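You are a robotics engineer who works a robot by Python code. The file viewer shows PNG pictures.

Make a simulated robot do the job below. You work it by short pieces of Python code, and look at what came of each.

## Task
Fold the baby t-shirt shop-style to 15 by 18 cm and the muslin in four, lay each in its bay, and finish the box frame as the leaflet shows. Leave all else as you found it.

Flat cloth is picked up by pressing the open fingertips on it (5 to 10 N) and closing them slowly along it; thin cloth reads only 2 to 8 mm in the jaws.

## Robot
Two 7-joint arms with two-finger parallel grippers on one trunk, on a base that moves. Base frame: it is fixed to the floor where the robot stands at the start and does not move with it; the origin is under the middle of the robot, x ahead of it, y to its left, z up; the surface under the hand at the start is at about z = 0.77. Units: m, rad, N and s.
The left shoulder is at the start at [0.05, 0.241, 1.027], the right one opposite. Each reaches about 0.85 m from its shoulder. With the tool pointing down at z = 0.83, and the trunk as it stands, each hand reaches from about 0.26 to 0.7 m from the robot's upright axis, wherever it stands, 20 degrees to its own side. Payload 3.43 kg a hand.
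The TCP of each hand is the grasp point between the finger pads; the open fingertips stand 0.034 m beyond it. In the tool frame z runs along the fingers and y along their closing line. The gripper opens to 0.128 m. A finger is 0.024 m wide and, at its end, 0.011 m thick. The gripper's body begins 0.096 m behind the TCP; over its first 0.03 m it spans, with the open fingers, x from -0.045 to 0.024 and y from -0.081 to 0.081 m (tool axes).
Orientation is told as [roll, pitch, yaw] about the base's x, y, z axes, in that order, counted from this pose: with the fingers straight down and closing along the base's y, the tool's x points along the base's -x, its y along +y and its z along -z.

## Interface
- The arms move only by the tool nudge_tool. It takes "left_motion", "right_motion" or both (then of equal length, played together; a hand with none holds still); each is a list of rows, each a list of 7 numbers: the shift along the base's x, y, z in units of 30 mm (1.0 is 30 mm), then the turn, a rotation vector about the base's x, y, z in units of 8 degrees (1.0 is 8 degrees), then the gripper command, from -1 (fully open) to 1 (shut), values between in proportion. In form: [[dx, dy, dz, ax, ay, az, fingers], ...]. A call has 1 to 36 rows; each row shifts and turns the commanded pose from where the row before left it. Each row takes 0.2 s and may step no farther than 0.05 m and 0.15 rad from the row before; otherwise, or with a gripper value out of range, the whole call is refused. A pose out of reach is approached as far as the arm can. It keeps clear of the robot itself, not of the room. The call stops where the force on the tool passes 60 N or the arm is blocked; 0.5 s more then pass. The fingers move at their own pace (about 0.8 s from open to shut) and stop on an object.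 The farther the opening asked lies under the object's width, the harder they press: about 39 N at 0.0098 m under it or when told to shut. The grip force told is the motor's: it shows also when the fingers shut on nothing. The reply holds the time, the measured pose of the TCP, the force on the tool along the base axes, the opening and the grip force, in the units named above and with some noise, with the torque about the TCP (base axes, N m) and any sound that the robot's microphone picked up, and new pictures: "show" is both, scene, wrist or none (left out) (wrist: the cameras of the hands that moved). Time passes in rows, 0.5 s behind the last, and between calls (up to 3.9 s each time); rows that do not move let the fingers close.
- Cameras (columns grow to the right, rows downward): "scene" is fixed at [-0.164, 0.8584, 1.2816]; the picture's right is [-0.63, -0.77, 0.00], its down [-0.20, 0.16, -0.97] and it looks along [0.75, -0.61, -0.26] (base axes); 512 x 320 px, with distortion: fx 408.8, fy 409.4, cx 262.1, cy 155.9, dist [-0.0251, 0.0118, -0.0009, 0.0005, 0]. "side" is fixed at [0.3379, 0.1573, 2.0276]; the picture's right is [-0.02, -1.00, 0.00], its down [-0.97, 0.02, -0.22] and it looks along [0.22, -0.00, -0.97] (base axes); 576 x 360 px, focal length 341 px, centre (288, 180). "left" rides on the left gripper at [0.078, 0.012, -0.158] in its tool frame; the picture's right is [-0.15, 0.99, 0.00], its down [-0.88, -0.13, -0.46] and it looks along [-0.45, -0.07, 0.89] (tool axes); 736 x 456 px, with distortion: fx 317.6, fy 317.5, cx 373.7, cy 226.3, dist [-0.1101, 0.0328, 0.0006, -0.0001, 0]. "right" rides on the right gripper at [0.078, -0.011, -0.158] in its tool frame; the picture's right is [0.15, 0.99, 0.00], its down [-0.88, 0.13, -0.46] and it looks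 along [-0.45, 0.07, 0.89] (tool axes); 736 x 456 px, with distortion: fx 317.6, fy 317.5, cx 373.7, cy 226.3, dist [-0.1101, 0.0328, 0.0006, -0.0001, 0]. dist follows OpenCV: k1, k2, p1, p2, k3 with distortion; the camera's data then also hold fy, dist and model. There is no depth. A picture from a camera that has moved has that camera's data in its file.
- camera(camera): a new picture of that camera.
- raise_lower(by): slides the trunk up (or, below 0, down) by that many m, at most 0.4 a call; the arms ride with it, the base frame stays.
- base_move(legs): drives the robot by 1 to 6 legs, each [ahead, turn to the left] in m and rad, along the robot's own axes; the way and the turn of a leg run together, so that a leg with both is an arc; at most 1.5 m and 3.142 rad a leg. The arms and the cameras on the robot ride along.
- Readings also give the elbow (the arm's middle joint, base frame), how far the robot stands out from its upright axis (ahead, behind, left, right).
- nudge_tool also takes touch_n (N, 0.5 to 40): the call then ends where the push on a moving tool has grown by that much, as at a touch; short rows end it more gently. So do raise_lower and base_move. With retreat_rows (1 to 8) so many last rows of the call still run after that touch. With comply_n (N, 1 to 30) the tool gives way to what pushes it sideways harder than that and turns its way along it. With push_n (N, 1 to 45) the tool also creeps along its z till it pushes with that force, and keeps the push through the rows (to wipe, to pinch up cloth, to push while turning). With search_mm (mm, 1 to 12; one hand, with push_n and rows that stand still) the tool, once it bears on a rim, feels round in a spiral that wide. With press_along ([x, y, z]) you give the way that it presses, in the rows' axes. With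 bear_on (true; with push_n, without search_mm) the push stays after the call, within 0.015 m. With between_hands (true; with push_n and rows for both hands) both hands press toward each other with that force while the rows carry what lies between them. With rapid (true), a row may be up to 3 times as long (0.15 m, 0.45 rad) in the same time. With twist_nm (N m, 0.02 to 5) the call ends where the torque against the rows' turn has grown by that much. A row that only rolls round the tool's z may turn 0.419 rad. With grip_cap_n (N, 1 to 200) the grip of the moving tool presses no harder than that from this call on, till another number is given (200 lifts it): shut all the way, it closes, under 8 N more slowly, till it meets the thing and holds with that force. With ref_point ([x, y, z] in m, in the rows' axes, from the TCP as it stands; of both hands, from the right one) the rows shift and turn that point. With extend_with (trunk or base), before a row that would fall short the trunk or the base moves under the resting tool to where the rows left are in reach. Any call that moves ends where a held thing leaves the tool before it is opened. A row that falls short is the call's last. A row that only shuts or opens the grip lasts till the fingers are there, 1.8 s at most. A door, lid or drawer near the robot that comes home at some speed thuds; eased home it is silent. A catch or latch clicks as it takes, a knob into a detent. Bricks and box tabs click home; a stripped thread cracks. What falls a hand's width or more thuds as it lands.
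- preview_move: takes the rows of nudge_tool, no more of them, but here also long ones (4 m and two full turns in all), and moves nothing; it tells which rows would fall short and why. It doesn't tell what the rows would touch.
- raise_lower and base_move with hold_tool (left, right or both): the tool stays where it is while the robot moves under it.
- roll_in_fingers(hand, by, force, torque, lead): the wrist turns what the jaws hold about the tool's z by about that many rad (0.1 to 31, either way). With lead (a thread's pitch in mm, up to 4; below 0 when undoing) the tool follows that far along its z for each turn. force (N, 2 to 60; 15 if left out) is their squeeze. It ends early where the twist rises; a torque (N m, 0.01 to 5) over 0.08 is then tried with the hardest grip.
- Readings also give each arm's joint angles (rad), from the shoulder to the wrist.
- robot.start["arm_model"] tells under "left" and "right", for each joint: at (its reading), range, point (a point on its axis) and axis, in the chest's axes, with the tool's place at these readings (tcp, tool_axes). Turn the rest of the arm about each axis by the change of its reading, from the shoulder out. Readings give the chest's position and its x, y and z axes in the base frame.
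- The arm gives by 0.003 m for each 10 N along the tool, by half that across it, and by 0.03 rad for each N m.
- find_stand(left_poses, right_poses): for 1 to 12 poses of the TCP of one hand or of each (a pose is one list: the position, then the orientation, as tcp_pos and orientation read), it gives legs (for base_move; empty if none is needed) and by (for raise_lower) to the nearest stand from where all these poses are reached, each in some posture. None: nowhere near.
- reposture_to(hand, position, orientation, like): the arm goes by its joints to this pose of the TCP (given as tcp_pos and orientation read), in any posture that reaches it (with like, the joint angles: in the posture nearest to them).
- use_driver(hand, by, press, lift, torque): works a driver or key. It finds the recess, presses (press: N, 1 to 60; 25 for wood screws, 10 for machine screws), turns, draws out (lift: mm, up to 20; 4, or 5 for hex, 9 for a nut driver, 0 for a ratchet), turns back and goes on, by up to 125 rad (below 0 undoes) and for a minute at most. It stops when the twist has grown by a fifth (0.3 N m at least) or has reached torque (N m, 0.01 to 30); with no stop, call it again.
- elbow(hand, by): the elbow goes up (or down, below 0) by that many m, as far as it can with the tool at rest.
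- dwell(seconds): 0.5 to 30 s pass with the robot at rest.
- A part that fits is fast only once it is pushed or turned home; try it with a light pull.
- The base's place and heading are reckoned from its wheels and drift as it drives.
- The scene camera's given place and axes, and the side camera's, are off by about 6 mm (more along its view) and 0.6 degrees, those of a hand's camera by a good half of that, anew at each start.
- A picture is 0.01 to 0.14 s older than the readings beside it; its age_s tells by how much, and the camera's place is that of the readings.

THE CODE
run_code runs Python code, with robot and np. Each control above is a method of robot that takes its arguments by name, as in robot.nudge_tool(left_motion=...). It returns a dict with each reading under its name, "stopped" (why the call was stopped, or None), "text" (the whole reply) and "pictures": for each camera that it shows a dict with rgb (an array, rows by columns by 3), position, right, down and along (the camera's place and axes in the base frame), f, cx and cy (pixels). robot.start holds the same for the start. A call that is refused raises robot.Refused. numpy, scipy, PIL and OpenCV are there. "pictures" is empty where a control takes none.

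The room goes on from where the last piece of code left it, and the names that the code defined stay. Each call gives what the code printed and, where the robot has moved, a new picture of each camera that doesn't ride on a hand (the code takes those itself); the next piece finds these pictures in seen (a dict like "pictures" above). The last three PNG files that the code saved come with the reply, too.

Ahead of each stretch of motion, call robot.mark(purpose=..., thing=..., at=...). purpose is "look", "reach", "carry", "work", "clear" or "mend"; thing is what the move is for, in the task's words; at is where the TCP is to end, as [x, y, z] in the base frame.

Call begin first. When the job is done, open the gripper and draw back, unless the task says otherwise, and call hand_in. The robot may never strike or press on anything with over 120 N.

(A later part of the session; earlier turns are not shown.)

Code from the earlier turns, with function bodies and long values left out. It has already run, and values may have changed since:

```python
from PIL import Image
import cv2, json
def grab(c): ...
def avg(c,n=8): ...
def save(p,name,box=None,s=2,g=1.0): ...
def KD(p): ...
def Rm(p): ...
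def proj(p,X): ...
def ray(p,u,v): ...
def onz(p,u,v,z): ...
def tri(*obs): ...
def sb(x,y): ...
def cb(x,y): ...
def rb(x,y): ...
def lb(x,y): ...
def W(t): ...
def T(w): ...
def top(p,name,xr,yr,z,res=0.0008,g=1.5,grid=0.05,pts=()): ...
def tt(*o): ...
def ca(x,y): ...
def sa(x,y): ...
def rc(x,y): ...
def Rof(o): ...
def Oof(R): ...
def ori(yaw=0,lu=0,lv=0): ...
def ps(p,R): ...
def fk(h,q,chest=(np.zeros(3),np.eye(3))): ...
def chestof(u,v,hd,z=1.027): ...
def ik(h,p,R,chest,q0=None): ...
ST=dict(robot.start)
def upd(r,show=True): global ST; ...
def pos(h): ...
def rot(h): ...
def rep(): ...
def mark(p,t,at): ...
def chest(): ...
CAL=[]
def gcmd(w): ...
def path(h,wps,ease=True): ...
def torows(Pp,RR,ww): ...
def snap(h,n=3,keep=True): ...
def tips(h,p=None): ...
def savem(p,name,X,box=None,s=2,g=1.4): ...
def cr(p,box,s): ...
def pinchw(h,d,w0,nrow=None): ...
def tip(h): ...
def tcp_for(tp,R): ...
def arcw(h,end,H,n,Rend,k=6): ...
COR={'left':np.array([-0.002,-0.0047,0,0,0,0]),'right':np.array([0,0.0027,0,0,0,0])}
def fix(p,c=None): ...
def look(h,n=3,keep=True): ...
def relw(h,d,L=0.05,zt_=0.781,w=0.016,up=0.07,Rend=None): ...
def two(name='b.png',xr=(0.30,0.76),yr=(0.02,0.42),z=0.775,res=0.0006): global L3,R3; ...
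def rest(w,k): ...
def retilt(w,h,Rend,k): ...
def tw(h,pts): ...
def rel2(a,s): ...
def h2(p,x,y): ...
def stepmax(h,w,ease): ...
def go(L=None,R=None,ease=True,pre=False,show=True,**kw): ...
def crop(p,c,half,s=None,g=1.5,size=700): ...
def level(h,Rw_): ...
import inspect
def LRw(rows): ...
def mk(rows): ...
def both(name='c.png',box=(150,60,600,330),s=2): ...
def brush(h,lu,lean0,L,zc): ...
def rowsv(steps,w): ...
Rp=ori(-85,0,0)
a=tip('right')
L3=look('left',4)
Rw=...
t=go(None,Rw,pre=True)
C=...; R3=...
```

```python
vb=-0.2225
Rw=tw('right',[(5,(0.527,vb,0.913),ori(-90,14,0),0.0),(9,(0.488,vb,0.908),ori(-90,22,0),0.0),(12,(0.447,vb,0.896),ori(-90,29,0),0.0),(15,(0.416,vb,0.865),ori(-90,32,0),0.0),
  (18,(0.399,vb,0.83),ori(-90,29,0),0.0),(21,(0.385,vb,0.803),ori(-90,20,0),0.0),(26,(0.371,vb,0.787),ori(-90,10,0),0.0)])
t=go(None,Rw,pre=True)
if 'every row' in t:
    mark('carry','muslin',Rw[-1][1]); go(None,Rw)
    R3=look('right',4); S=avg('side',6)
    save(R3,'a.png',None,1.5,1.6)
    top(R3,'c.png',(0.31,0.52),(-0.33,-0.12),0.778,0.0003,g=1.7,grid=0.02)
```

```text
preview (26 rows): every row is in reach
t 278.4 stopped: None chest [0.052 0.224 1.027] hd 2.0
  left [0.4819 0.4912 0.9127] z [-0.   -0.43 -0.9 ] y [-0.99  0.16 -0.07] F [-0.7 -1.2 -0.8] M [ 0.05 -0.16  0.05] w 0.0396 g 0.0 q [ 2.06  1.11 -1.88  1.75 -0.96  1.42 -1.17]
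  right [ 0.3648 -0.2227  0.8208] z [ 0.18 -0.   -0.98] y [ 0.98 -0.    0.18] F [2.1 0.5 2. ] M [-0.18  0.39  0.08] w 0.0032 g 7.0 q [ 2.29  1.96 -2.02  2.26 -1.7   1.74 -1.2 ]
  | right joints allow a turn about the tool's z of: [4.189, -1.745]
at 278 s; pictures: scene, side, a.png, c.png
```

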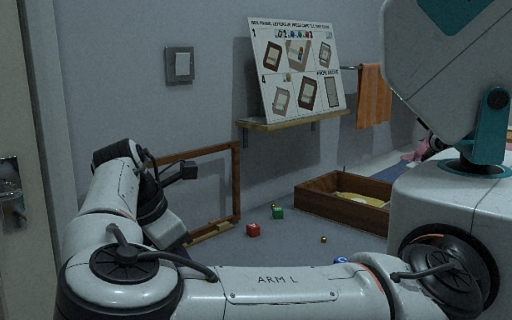

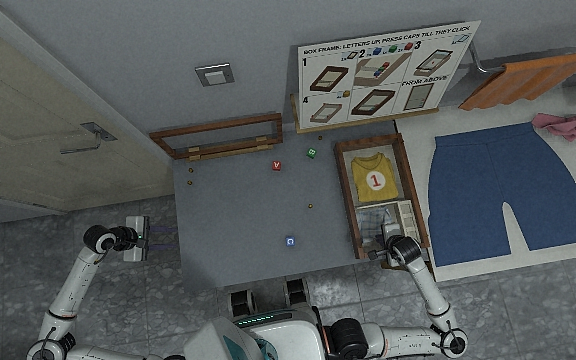

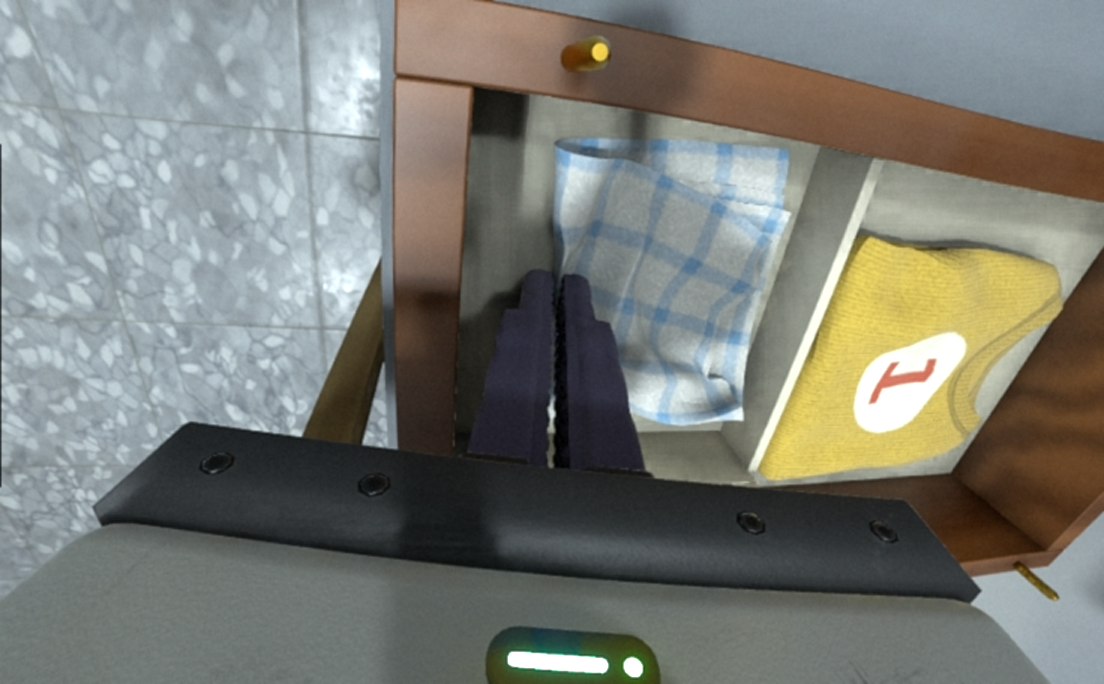

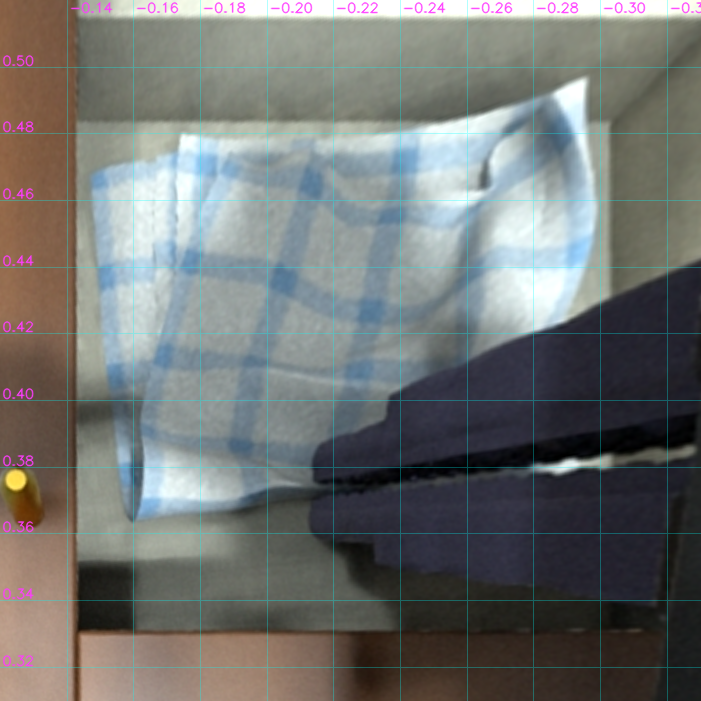

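```python
Rw=tw('right',[(3,(0.364,vb-0.004,0.783),ori(-90,3,0),0.0),(4,(0.364,vb-0.004,0.783),ori(-90,2,0),0.013),(6,(0.364,vb-0.004,0.786),ori(-90,1,0),0.013),
   (9,(0.365,vb-0.004,0.815),ori(-90,0,0),0.013),(14,(0.40,vb-0.015,0.865),ori(-90,0,0),0.03)])
mark('clear','muslin',Rw[-1][1]); go(None,Rw)
R3=look('right',6); S=avg('side',6); Rm1=R3
save(R3,'a.png',(200,0,560,300),3,1.7)
top(R3,'c.png',(0.31,0.52),(-0.33,-0.12),0.778,0.0003,g=1.7,grid=0.02)
```

```text
t 281.7 stopped: None chest [0.052 0.224 1.025] hd 2.0
  left [0.4818 0.4912 0.9128] z [-0.   -0.43 -0.9 ] y [-0.99  0.16 -0.07] F [ 0.1 -1.2 -1.2] M [ 0.04 -0.01  0.01] w 0.0396 g 0.0 q [ 2.06  1.11 -1.88  1.75 -0.96  1.42 -1.17]
  right [ 0.4002 -0.2377  0.899 ] z [-0.    0.01 -1.  ] y [ 1.  0. -0.] F [-1.3 -0.6  0. ] M [ 0.13 -0.17 -0.06] w 0.0295 g 0.0 q [ 2.23  1.6  -1.85  1.92 -1.45  1.93 -1.19]
  | right joints allow a turn about the tool's z of: [4.189, -1.745]
at 282 s; pictures: scene, side, a.png, c.png
```

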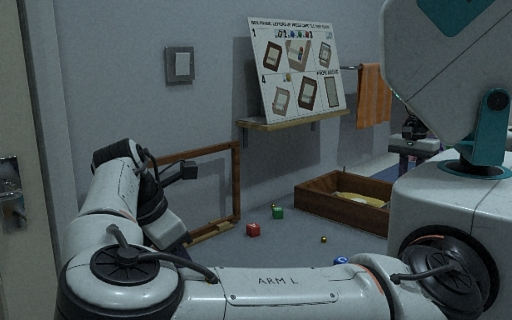

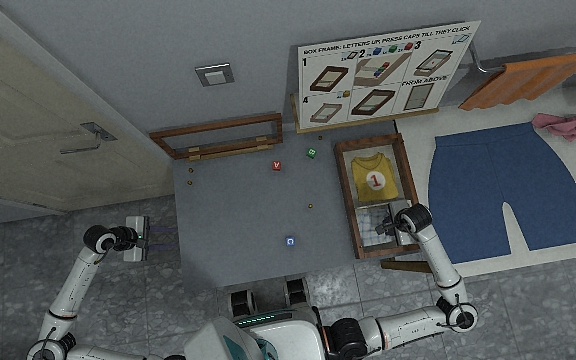

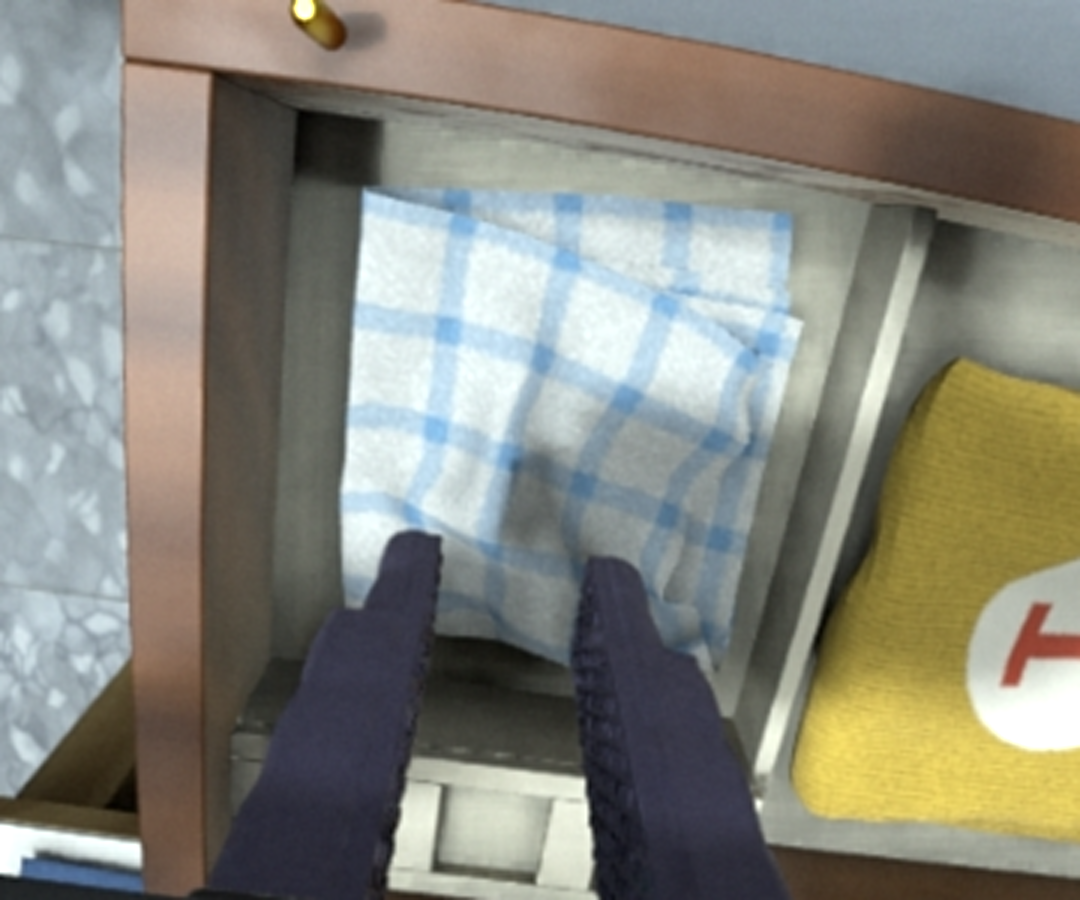

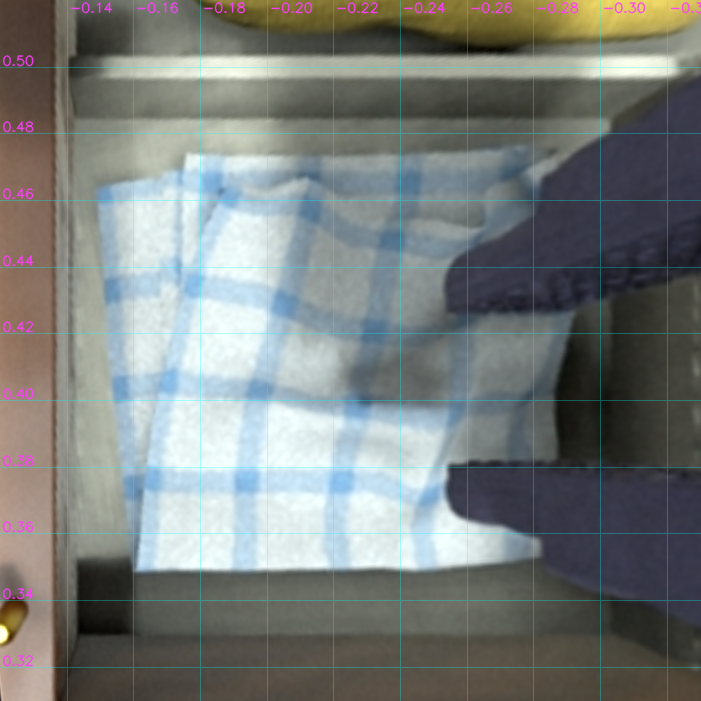

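```python
Rv=ori(-90,0,0); wp=0.046
def pat(h,p,R,w,n=5,N=8,via=None):
    pts=([] if via is None else [(3,via,R,w)])+[(n+(0 if via is None else 3),p,R,w)]
    wps=tw(h,pts)
    go(**{('L' if h=='left' else 'R'):wps},show=False)
    r=robot.nudge_tool(**{h+'_motion':[[0,0,0,0,0,0,gcmd(w)]]*3},push_n=N); upd(r,False); print(tip(h).round(4),T(ST[h+'_contact_force']).round(1))
mark('work','muslin',(0.425,-0.272,0.815))
pat('right',(0.425,-0.272,0.784),Rv,wp,n=4,via=(0.423,-0.268,0.815))
Rw=tw('right',[(2,(0.425,-0.27,0.805),Rv,wp),(5,(0.425,-0.212,0.808),Rv,wp),(8,(0.425,-0.208,0.787),Rv,wp)])
mark('work','muslin',Rw[-1][1]); go(None,Rw,show=False)
r=robot.nudge_tool(right_motion=[[0,0,0,0,0,0,gcmd(wp)]]*3,push_n=8); upd(r,False); print(tip('right').round(4),T(ST['right_contact_force']).round(1))
Rw=tw('right',[(3,(0.424,-0.208,0.825),Rv,wp),(8,(0.41,-0.262,0.90),Rv,0.06)])
mark('clear','muslin',Rw[-1][1]); go(None,Rw)
R3=look('right',6); Rm2=R3
save(R3,'a.png',(200,0,560,300),3,1.7)
top(R3,'c.png',(0.31,0.52),(-0.37,-0.12),0.778,0.0003,g=1.7,grid=0.02)
```

```text
[ 0.4253 -0.2717  0.7806] [-1.1 -0.6  4.6]
[ 0.4245 -0.2087  0.7817] [-0.3 -0.8  2.3]
t 289.6 stopped: None chest [0.052 0.224 1.025] hd 2.0
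  left [0.4818 0.4912 0.9129] z [-0.   -0.43 -0.9 ] y [-0.99  0.16 -0.07] F [ 0.1 -1.1 -0.8] M [ 0.06 -0.02  0.  ] w 0.0396 g 0.0 q [ 2.06  1.11 -1.88  1.75 -0.96  1.42 -1.17]
  right [ 0.4099 -0.2617  0.9335] z [ 0.  0. -1.] y [ 1. -0.  0.] F [-0.6  0.4  1.9] M [-0.11 -0.09 -0.01] w 0.0605 g 0.0 q [ 2.13  1.55 -1.67  1.78 -1.45  2.02 -1.27]
  | right joints allow a turn about the tool's z of: [4.189, -1.745]
at 290 s; pictures: scene, side, a.png, c.png
```

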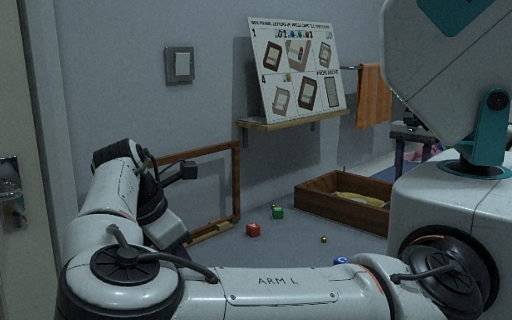

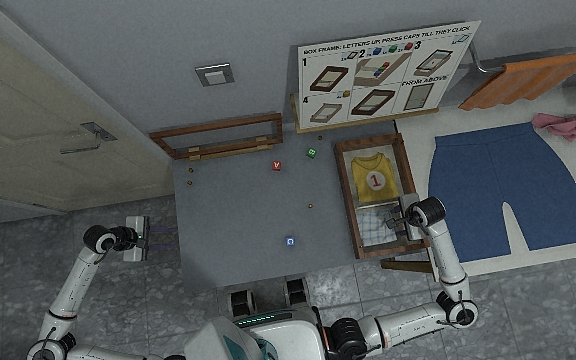

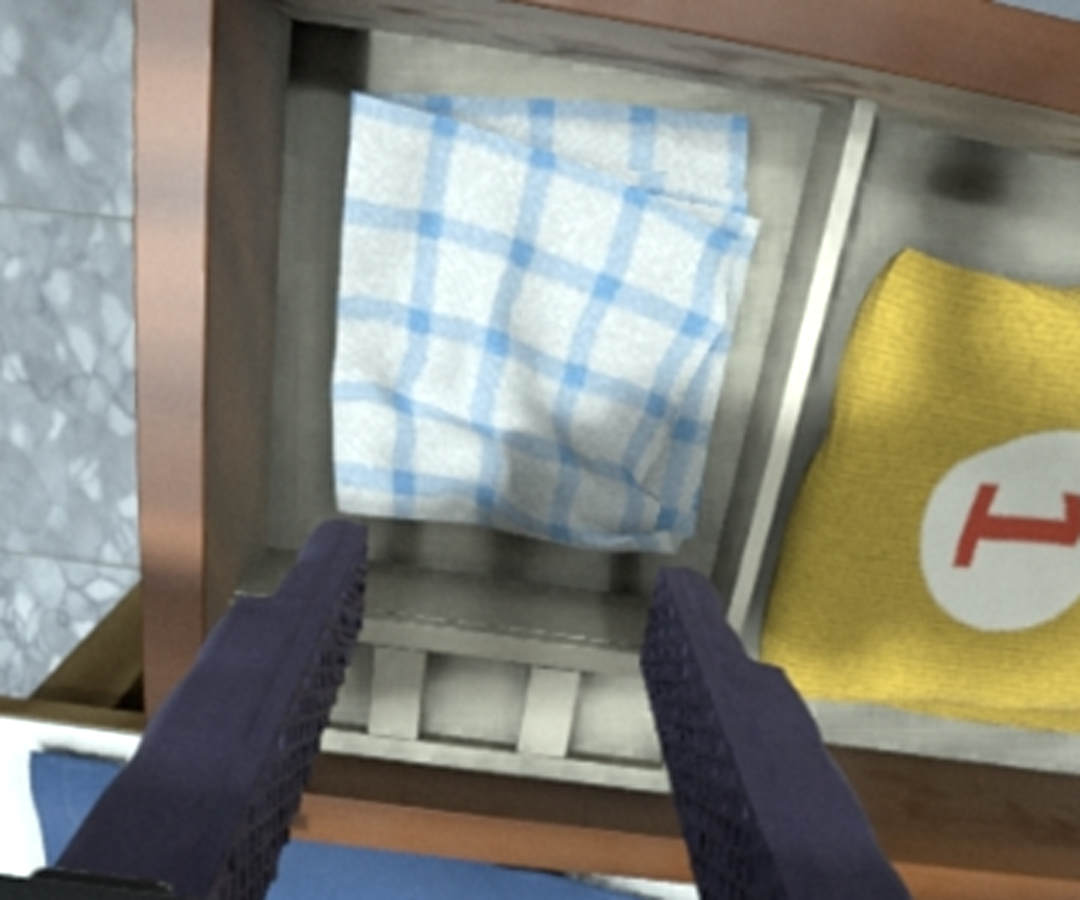

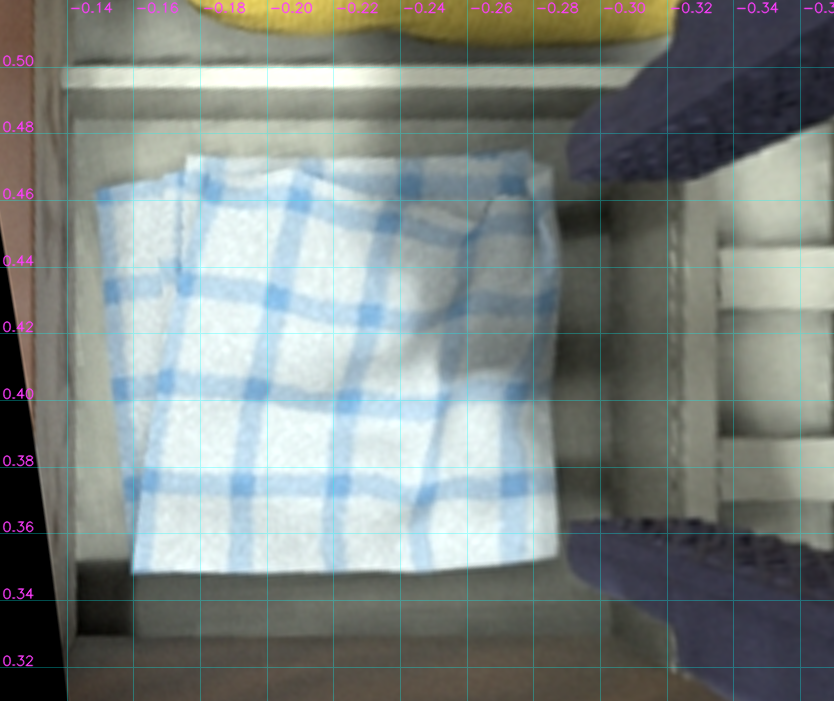

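```python
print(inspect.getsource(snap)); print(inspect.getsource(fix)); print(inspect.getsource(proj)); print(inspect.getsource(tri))
for i,p in enumerate(CAL):
    print(i,{k:(np.round(T(v),3) if k in('position','along') else v) for k,v in p.items() if k in('position','along','hand','h','t','clock')})
```

```text
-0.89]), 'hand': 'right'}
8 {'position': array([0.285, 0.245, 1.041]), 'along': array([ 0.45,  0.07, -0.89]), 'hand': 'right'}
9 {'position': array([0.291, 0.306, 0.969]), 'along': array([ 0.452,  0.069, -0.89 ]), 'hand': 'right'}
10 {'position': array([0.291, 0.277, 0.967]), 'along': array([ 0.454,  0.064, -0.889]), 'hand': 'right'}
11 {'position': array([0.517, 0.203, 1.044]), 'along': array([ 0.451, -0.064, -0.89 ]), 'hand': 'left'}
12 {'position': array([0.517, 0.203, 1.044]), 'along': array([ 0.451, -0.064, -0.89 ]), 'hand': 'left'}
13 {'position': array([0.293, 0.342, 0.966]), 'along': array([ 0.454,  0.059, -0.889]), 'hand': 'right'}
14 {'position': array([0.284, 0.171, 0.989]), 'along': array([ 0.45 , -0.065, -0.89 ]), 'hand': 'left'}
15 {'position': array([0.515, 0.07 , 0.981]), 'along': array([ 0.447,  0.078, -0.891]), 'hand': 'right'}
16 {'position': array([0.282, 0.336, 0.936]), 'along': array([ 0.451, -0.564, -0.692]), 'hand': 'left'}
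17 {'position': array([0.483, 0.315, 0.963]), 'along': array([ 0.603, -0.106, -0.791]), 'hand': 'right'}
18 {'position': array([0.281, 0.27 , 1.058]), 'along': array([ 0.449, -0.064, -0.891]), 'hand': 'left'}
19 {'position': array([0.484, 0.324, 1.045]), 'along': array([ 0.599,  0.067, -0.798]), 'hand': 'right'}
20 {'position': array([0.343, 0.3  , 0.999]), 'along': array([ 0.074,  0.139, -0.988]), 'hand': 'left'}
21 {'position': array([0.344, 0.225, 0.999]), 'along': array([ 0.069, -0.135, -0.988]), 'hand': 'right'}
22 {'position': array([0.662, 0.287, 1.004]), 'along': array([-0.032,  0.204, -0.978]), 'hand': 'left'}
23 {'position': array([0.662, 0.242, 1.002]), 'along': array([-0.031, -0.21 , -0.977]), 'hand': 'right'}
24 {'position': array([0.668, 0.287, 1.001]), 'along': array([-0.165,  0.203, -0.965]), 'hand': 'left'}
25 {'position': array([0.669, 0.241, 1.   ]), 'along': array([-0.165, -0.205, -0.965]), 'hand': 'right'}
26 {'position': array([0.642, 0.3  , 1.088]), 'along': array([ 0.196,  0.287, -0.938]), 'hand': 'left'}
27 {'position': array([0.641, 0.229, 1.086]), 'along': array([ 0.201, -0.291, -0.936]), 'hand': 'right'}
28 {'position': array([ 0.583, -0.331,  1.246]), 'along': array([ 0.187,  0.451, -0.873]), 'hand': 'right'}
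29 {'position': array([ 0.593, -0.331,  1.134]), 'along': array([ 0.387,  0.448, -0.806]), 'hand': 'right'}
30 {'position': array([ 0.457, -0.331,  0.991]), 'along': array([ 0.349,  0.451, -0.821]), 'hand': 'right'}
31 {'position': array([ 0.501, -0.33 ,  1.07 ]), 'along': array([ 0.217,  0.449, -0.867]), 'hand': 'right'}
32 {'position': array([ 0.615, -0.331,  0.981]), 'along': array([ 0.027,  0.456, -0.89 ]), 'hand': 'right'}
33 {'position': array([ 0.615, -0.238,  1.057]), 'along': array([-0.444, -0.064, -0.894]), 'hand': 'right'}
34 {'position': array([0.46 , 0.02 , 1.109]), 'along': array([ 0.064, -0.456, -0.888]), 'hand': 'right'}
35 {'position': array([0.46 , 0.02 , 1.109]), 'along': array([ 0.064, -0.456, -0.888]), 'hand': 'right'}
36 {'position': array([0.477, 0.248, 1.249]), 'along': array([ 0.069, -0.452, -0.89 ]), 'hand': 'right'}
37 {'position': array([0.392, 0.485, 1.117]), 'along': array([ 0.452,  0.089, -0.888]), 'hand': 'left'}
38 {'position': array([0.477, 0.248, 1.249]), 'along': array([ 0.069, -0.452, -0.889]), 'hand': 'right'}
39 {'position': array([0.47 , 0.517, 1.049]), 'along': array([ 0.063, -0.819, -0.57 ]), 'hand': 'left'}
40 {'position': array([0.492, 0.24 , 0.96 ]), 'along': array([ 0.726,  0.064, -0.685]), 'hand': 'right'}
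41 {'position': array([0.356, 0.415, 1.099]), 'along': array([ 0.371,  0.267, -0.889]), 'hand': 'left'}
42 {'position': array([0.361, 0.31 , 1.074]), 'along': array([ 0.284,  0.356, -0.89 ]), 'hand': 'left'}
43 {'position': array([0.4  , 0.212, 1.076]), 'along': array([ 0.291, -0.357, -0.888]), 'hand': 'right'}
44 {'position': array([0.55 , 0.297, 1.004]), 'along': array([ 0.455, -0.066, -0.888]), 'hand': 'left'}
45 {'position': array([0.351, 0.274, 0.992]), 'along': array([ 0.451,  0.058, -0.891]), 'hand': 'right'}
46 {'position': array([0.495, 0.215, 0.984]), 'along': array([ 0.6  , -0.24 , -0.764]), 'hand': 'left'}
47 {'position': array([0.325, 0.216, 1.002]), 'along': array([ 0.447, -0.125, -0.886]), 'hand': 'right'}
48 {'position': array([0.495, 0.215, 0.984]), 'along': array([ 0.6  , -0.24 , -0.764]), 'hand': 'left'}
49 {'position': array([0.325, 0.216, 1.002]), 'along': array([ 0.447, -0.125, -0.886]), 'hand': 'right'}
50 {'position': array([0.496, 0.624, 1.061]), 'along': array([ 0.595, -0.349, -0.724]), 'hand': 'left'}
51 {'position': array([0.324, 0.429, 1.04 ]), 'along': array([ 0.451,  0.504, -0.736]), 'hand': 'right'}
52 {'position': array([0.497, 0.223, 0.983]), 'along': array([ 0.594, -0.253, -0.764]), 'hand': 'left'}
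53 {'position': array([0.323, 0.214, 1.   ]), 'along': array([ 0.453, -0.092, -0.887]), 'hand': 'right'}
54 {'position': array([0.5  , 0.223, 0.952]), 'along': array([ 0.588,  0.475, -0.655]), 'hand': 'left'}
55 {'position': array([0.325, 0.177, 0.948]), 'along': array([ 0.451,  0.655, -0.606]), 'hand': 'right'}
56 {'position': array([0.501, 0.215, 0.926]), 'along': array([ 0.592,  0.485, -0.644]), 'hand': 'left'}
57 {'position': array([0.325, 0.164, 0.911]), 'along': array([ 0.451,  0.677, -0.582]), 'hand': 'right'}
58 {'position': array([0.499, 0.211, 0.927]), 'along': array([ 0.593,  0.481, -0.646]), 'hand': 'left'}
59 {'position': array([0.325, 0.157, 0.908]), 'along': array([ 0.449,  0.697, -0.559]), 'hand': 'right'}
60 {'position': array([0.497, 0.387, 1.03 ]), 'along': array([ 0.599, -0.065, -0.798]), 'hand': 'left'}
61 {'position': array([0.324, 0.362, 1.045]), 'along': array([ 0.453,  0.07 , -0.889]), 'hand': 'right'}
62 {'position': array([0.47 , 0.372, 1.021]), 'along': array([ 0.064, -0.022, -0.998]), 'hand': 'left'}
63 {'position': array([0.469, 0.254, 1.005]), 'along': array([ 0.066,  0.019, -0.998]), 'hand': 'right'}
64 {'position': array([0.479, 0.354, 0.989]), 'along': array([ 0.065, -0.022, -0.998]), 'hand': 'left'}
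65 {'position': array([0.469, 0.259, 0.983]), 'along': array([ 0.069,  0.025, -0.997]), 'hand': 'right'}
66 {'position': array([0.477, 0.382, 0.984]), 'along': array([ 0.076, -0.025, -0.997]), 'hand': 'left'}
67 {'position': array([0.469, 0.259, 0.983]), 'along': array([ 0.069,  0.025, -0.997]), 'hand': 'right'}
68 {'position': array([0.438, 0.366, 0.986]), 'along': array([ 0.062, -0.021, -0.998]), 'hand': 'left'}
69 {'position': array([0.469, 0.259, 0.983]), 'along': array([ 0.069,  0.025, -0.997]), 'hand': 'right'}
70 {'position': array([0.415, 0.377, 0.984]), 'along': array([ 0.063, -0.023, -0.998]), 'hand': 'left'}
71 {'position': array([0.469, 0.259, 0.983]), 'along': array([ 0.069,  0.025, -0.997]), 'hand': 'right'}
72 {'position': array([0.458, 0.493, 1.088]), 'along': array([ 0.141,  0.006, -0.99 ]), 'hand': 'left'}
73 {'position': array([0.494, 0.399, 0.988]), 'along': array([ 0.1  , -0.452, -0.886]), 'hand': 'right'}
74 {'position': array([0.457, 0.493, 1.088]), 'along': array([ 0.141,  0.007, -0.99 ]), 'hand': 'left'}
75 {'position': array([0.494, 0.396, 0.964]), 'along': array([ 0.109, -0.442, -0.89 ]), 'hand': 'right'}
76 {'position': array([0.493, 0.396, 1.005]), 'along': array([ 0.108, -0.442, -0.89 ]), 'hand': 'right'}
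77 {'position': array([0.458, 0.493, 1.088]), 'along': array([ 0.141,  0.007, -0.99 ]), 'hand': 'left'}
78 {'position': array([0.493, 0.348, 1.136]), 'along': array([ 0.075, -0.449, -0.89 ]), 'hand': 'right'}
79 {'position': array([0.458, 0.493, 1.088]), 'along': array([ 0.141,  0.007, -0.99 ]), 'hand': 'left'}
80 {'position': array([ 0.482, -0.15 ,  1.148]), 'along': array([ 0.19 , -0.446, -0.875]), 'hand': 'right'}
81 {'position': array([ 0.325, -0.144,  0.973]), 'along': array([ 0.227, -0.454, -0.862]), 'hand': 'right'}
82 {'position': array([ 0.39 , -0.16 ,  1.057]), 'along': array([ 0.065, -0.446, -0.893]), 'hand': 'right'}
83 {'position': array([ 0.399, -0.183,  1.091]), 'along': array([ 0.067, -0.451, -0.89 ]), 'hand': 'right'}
at 290 s; pictures: none, as the robot has not moved
```

```python
V80,V81,V82,V83=[fix(CAL[i]) for i in (80,81,82,83)]
ims=[top(p,None,(0.31,0.51),(-0.38,-0.28),0.826,0.00025,g=1.6,grid=0.01) for p in (V80,V82,V83)]
Image.fromarray(np.hstack(ims)).save('a.png')
S=avg('side',16); save(S,'b.png',(290,15,490,135),6,1.25)
top(S,'c.png',(0.36,0.82),(-0.12,0.18),0.80,0.0005,grid=0.05)
```

```text
at 290 s; pictures: a.png, b.png, c.png
```

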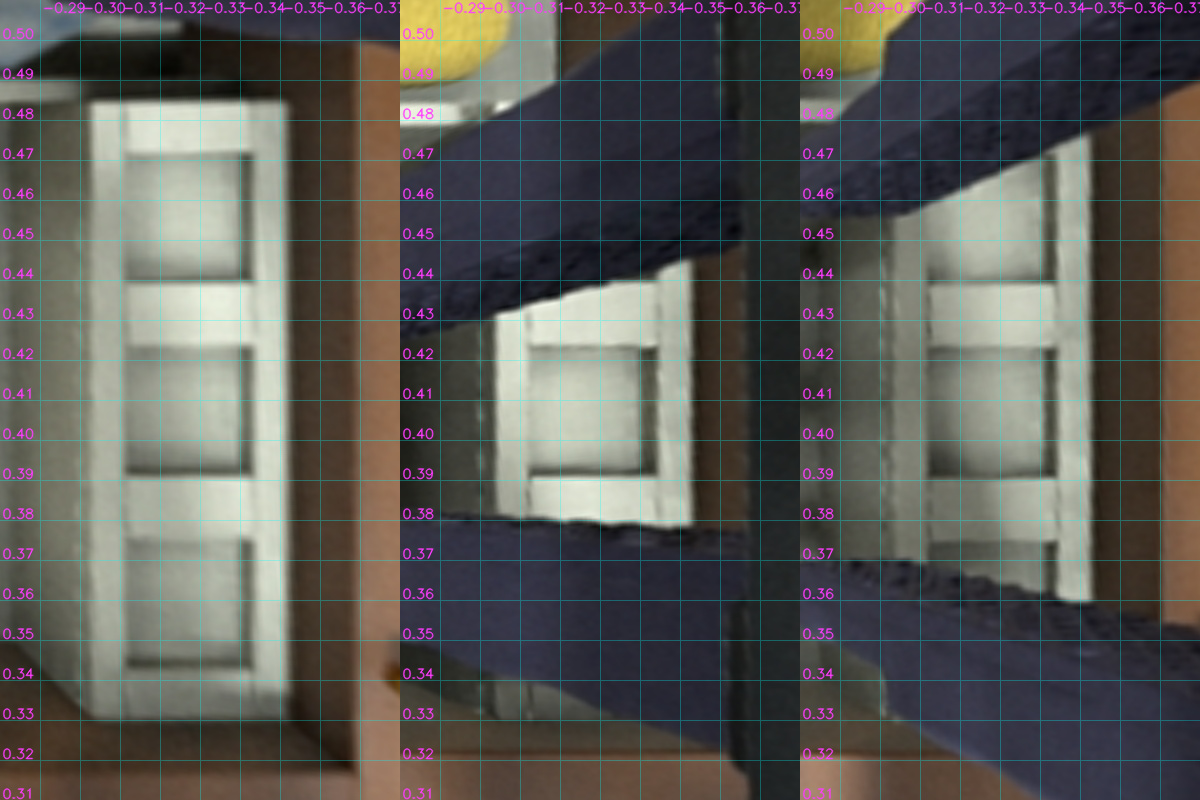

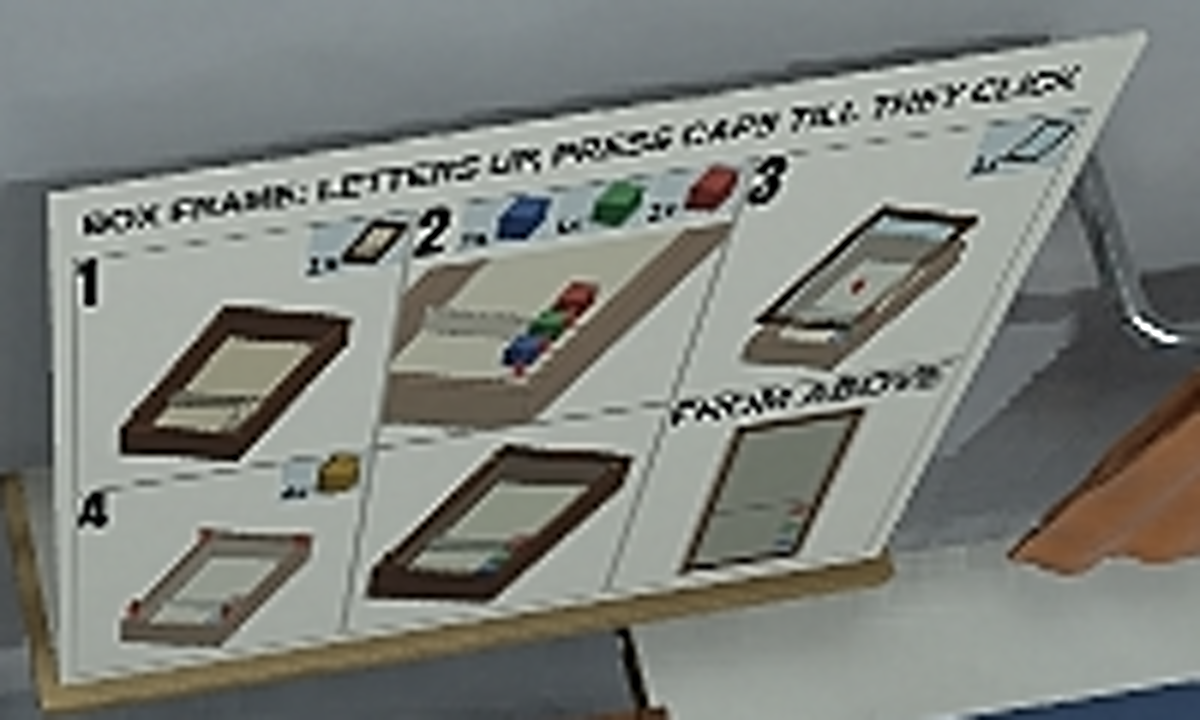

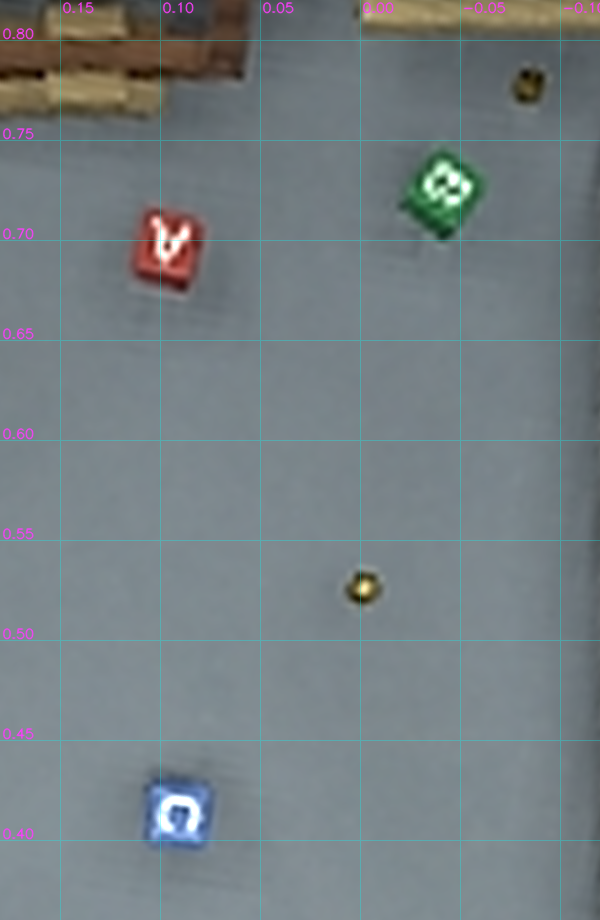

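```python
from scipy.optimize import least_squares
from scipy import ndimage as ndi
def patch(p,c,z,half,res=0.0004):
    xs=np.arange(c[0]+half,c[0]-half,-res); ys=np.arange(c[1]+half,c[1]-half,-res)
    X=W(np.stack(np.broadcast_arrays(xs[:,None],ys[None,:],np.array(z)),-1))
    cc=(X.reshape(-1,3)-p['position'])@Rm(p).T
    if (cc[:,2]<0.05).any() or (np.hypot(cc[:,0],cc[:,1])/cc[:,2]).max()>1.5: return None
    u=proj(p,X).astype(np.float32); H_,W_=p['rgb'].shape[:2]
    if u[...,0].min()<0 or u[...,1].min()<0 or u[...,0].max()>W_-1 or u[...,1].max()>H_-1: return None
    return cv2.remap(p['rgb'].astype(np.float32),u[...,0],u[...,1],cv2.INTER_CUBIC),xs,ys
def letter(p,c,ch,z=0.80):
    o=patch(p,c,z,0.022)
    if o is None: return None
    a,xs,ys=o; s=a.sum(2)+1; oth=[i for i in range(3) if i!=ch]
    col=(a[...,ch]/s>0.43)&(a[...,ch]>25)
    if col.sum()*0.0004**2<4.5e-4: return None
    hull=np.zeros(col.shape,np.uint8); lab,n=ndi.label(col); k=1+np.argmax([(lab==i+1).sum() for i in range(n)])
    cv2.fillConvexPoly(hull,cv2.convexHull(np.argwhere(lab==k)[:,::-1].astype(np.int32)),1)
    if hull.sum()*0.0004**2<8.3e-4: return None
    hull=ndi.binary_erosion(hull,iterations=6)
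    m=a[...,oth].min(2); lo=np.median(m[col&hull]); hi=np.percentile(m[hull],97)
    if hi<lo+30: return None
    wgt=np.clip((m-lo)/(hi-lo)-0.25,0,0.6)*hull
    ar=(wgt>0.25).sum()*0.16
    cy,cx=ndi.center_of_mass(wgt)
    P=np.array([xs[0]-cy*0.0004,ys[0]-cx*0.0004,z]); return P,ar,a
LM={'A':((0.697,0.103),0),'B':((0.725,-0.036),1),'C':((0.412,0.097),2)}
obs=[]; tiles=[]
for i in range(39,len(CAL)):
    p=fix(CAL[i])
    for k,(c,ch) in LM.items():
        o=letter(p,c,ch)
        if o is not None:
            obs.append((i,k,proj(p,W(o[0])),o[1])); t_=np.ascontiguousarray(np.clip(o[2]*1.5,0,255).astype(np.uint8)[:110,:110]); cv2.putText(t_,'%d%s'%(i,p['hand'][0]),(0,10),0,0.4,(255,255,0)); tiles.append(t_)
            print(i,p['hand'][0],k,o[0].round(4),round(o[1]))
while len(tiles)%10: tiles.append(np.zeros((110,110,3),np.uint8))
Image.fromarray(np.vstack([np.hstack(tiles[j:j+10]) for j in range(0,len(tiles),10)])).save('a.png')
print(COR)
```

```text
39 l A [0.7011 0.0987 0.8   ] 243
39 l B [ 0.7286 -0.0394  0.8   ] 235
40 r A [0.6997 0.0997 0.8   ] 189
43 r A [0.6977 0.1028 0.8   ] 162
43 r C [0.4116 0.096  0.8   ] 174
44 l A [0.6998 0.0994 0.8   ] 185
44 l B [ 0.7286 -0.0411  0.8   ] 258
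45 r C [0.4125 0.0947 0.8   ] 171
46 l B [ 0.7277 -0.0406  0.8   ] 275
47 r C [0.4125 0.0954 0.8   ] 174
48 l B [ 0.7277 -0.0405  0.8   ] 275
49 r C [0.4125 0.0954 0.8   ] 173
50 l A [0.6999 0.0992 0.8   ] 228
50 l B [ 0.7272 -0.0378  0.8   ] 234
52 l B [ 0.7279 -0.0408  0.8   ] 277
53 r C [0.4126 0.0954 0.8   ] 172
60 l A [0.7    0.0996 0.8   ] 196
60 l B [ 0.7288 -0.0411  0.8   ] 282
78 r A [0.6977 0.1032 0.8   ] 201
78 r C [0.4112 0.0973 0.8   ] 180
{'left': array([-0.002 , -0.0047,  0.    ,  0.    ,  0.    ,  0.    ]), 'right': array([0.    , 0.0027, 0.    , 0.    , 0.    , 0.    ])}
at 290 s; pictures: a.png
```

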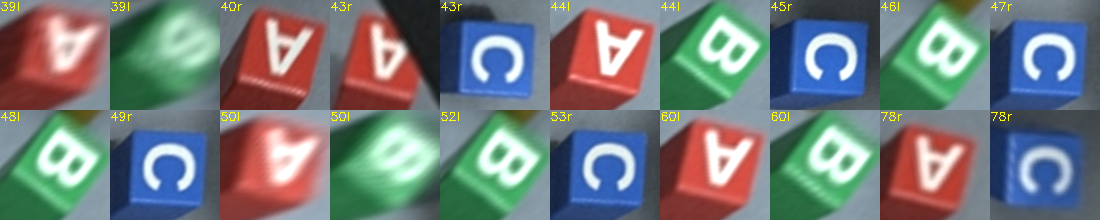

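```python
print(ST['stands out'], T(np.r_[ST['robot x, y, heading'][:2],0]))
NB=len(CAL)
mark('reach','letter blocks',(0.412,0.096,0.822))
r=robot.base_move(legs=[[0.056,-0.12]]); upd(r); print(ST['stands out'], T(np.r_[ST['robot x, y, heading'][:2],0]))
R3=look('right',4); L3=look('left',4)
Image.fromarray(np.vstack([np.clip(L3['rgb']*1.3,0,255).astype(np.uint8),np.clip(R3['rgb']*1.3,0,255).astype(np.uint8)])).save('c.png')
top(R3,'a.png',(0.31,0.51),(-0.38,-0.18),0.826,0.00025,g=1.6,grid=0.01)
```

```text
[0.51, 0.28, 0.58, 0.6] [0.04971467 0.22578833 0.        ]
t 291.2 stopped: None chest [0.107 0.223 1.025] hd -4.9
  left [0.5666 0.4361 0.913 ] z [-0.05 -0.43 -0.9 ] y [-0.96  0.27 -0.08] F [-1.1 -0.5 -0.7] M [-0.03 -0.24  0.08] w 0.0396 g 0.0 q [ 2.06  1.11 -1.88  1.75 -0.96  1.42 -1.18]
  right [ 0.404  -0.3026  0.9334] z [ 0.  0. -1.] y [ 0.99 -0.12  0.  ] F [ 1.1 -0.6  0.4] M [ 0.1   0.37 -0.14] w 0.0605 g 0.0 q [ 2.13  1.54 -1.67  1.78 -1.45  2.02 -1.27]
[0.51, 0.28, 0.58, 0.6] [0.10402754 0.2233221  0.        ]
at 291 s; pictures: scene, side, c.png, a.png
```

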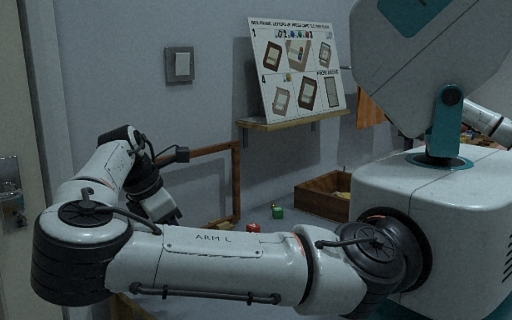

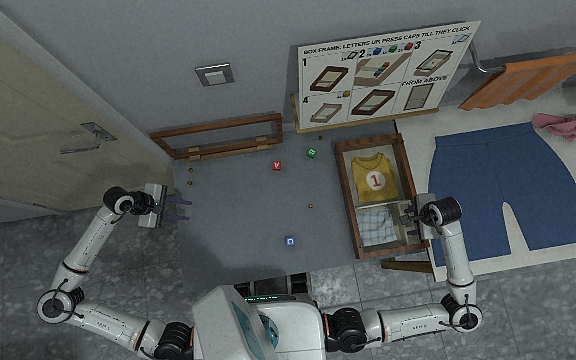

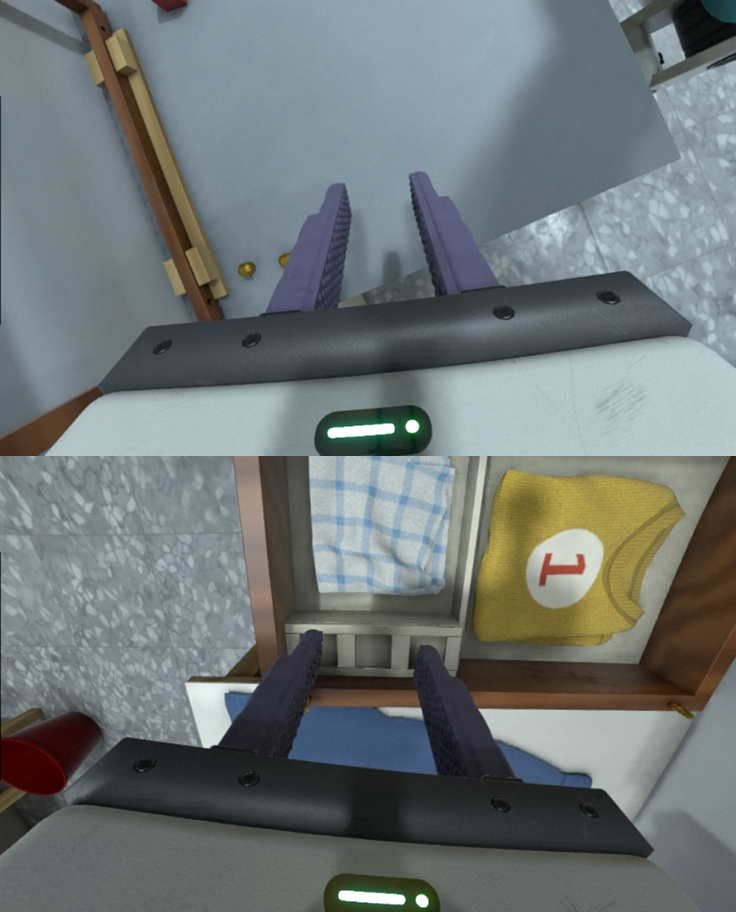

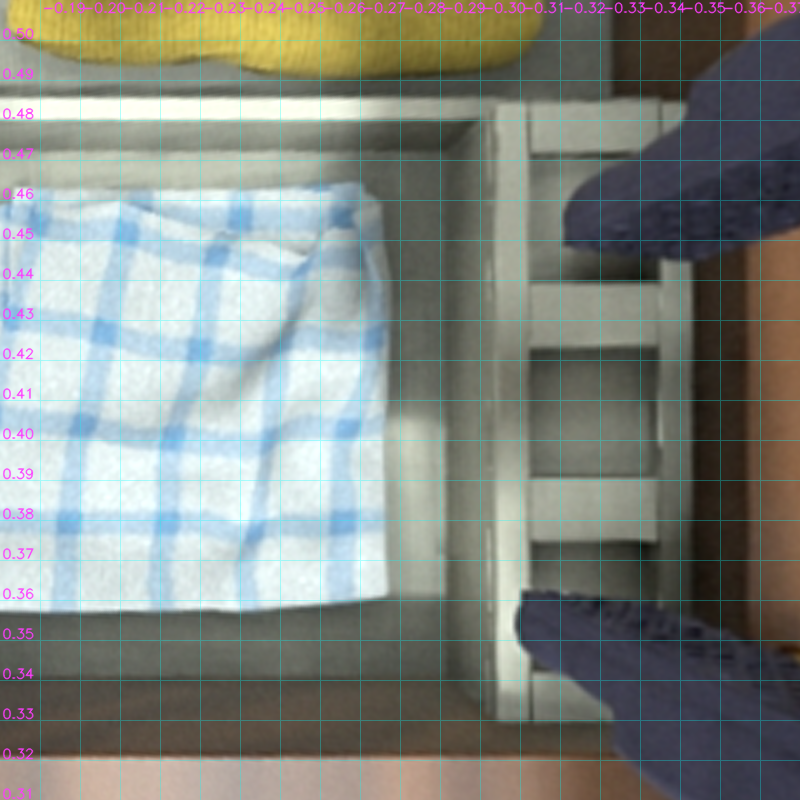

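```python
Rw=tw('right',[(6,(0.415,-0.13,0.915),ori(-122,0,0),0.055),(11,(0.415,0.04,0.885),ori(-165,0,0),0.05),(16,(0.4115,0.0965,0.825),ori(-182,0,0),0.05)])
t=go(None,Rw,pre=True)
def cube_edges(p,c,ch,z,half=0.026,res=0.0002,name=None,grid=0.005):
    return top(p,name,(c[0]-half,c[0]+half),(c[1]-half,c[1]+half),z,res,g=1.5,grid=grid)
if 'every row' in t:
    mark('reach','blue block C',tcp_for((0.4115,0.0965,0.788),ori(-182,0,0))); go(None,Rw)
    R3=look('right',4); save(R3,'b.png',None,1.3,1.4)
    print(letter(R3,(0.412,0.096),2)[:2])
    top(R3,'a.png',(0.38,0.445),(0.06,0.13),0.80,0.0001,grid=0.01)
```

```text
preview (18 rows): every row is in reach
t 295.1 stopped: None chest [0.108 0.223 1.026] hd -4.9
  left [0.5667 0.4361 0.913 ] z [-0.05 -0.43 -0.9 ] y [-0.96  0.27 -0.08] F [ 0.3 -0.5 -1.7] M [-0.07  0.04  0.04] w 0.0396 g 0.0 q [ 2.06  1.11 -1.88  1.75 -0.96  1.42 -1.18]
  right [0.4114 0.097  0.8589] z [-0. -0. -1.] y [-0.03 -1.    0.  ] F [-0.4  1.2  1.8] M [-0.26  0.02 -0.03] w 0.0515 g 0.1 q [ 2.18  0.55 -1.93  2.22 -1.15  1.27  1.46]
  | right joints allow a turn about the tool's z of: [2.094, -4.538]
Traceback (most recent call last):
  File "code94", line 8, in <module>
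    print(letter(R3,(0.412,0.096),2)[:2])
          ~~~~~~~~~~~~~~~~~~~~~~~~~~^^^^
TypeError: 'NoneType' object is not subscriptable
at 295 s; pictures: scene, side, b.png
```

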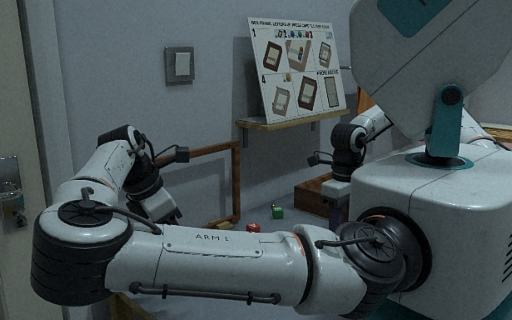

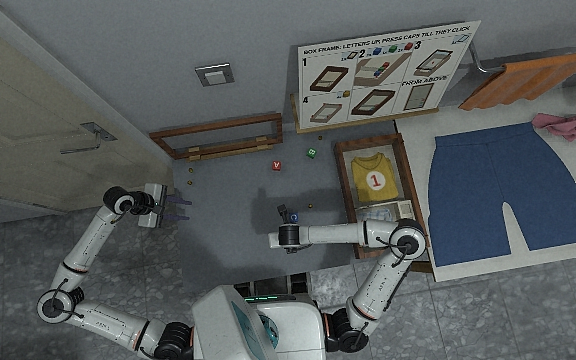

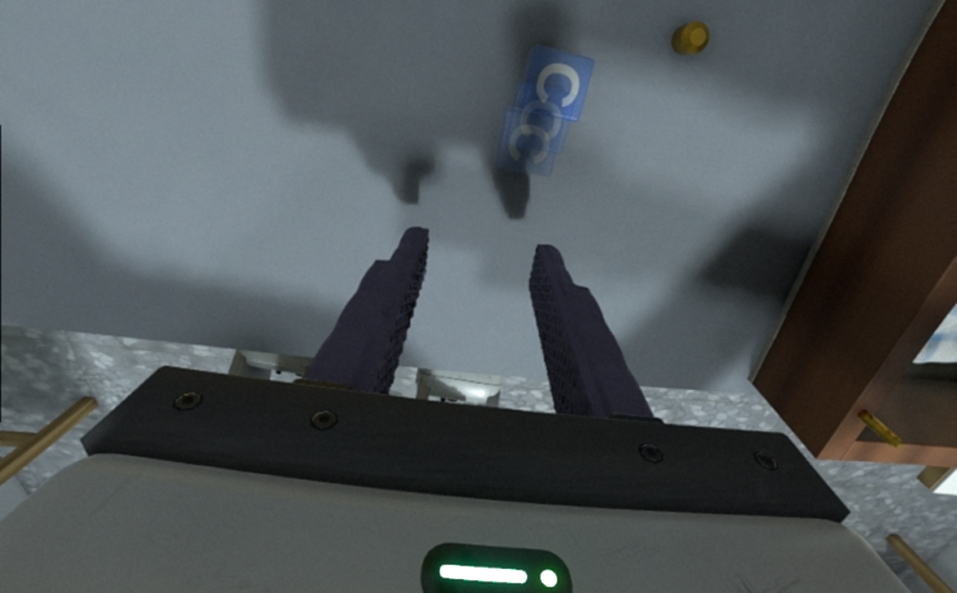

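```python
print(ST['text'][-400:])
CAL.pop()
P1=grab('right'); P2=grab('right'); P3=grab('right')
print([float(np.abs(a['rgb'].astype(float)-b['rgb']).mean()) for a,b in((P1,P2),(P2,P3))], P1.get('age_s'))
R3=look('right',3); save(R3,'b.png',None,1.3,1.4)
S2=avg('side',6)
Image.fromarray(np.hstack([top(S,None,(0.30,0.84),(-0.15,0.48),0.79,0.001),top(S2,None,(0.30,0.84),(-0.15,0.48),0.79,0.001)])).save('c.png')
top(R3,'a.png',(0.38,0.56),(-0.02,0.14),0.80,0.0002,grid=0.01)
```

```text
183, 0.548, -1.927, 2.22, -1.154, 1.267, 1.459]
right_elbow: [0.375, -0.133, 1.177]
right joints allow a turn about the tool's z of: [2.094, -4.538]
trunk travel left (down, up): [-0.196, 0.205]
robot x, y, heading: [0.0709, 0.236, 0.059]
stands out: [0.51, 0.28, 0.58, 0.45]
chest position: [0.0742, 0.2365, 1.0255]
chest axes: [[0.9982, 0.0596, 0.0001], [-0.0596, 0.9982, 0.0], [-0.0001, 0.0, 1.0]]
[3.3139937706585303, 4.237432065217392] 0.033
at 295 s; pictures: b.png, c.png, a.png
```

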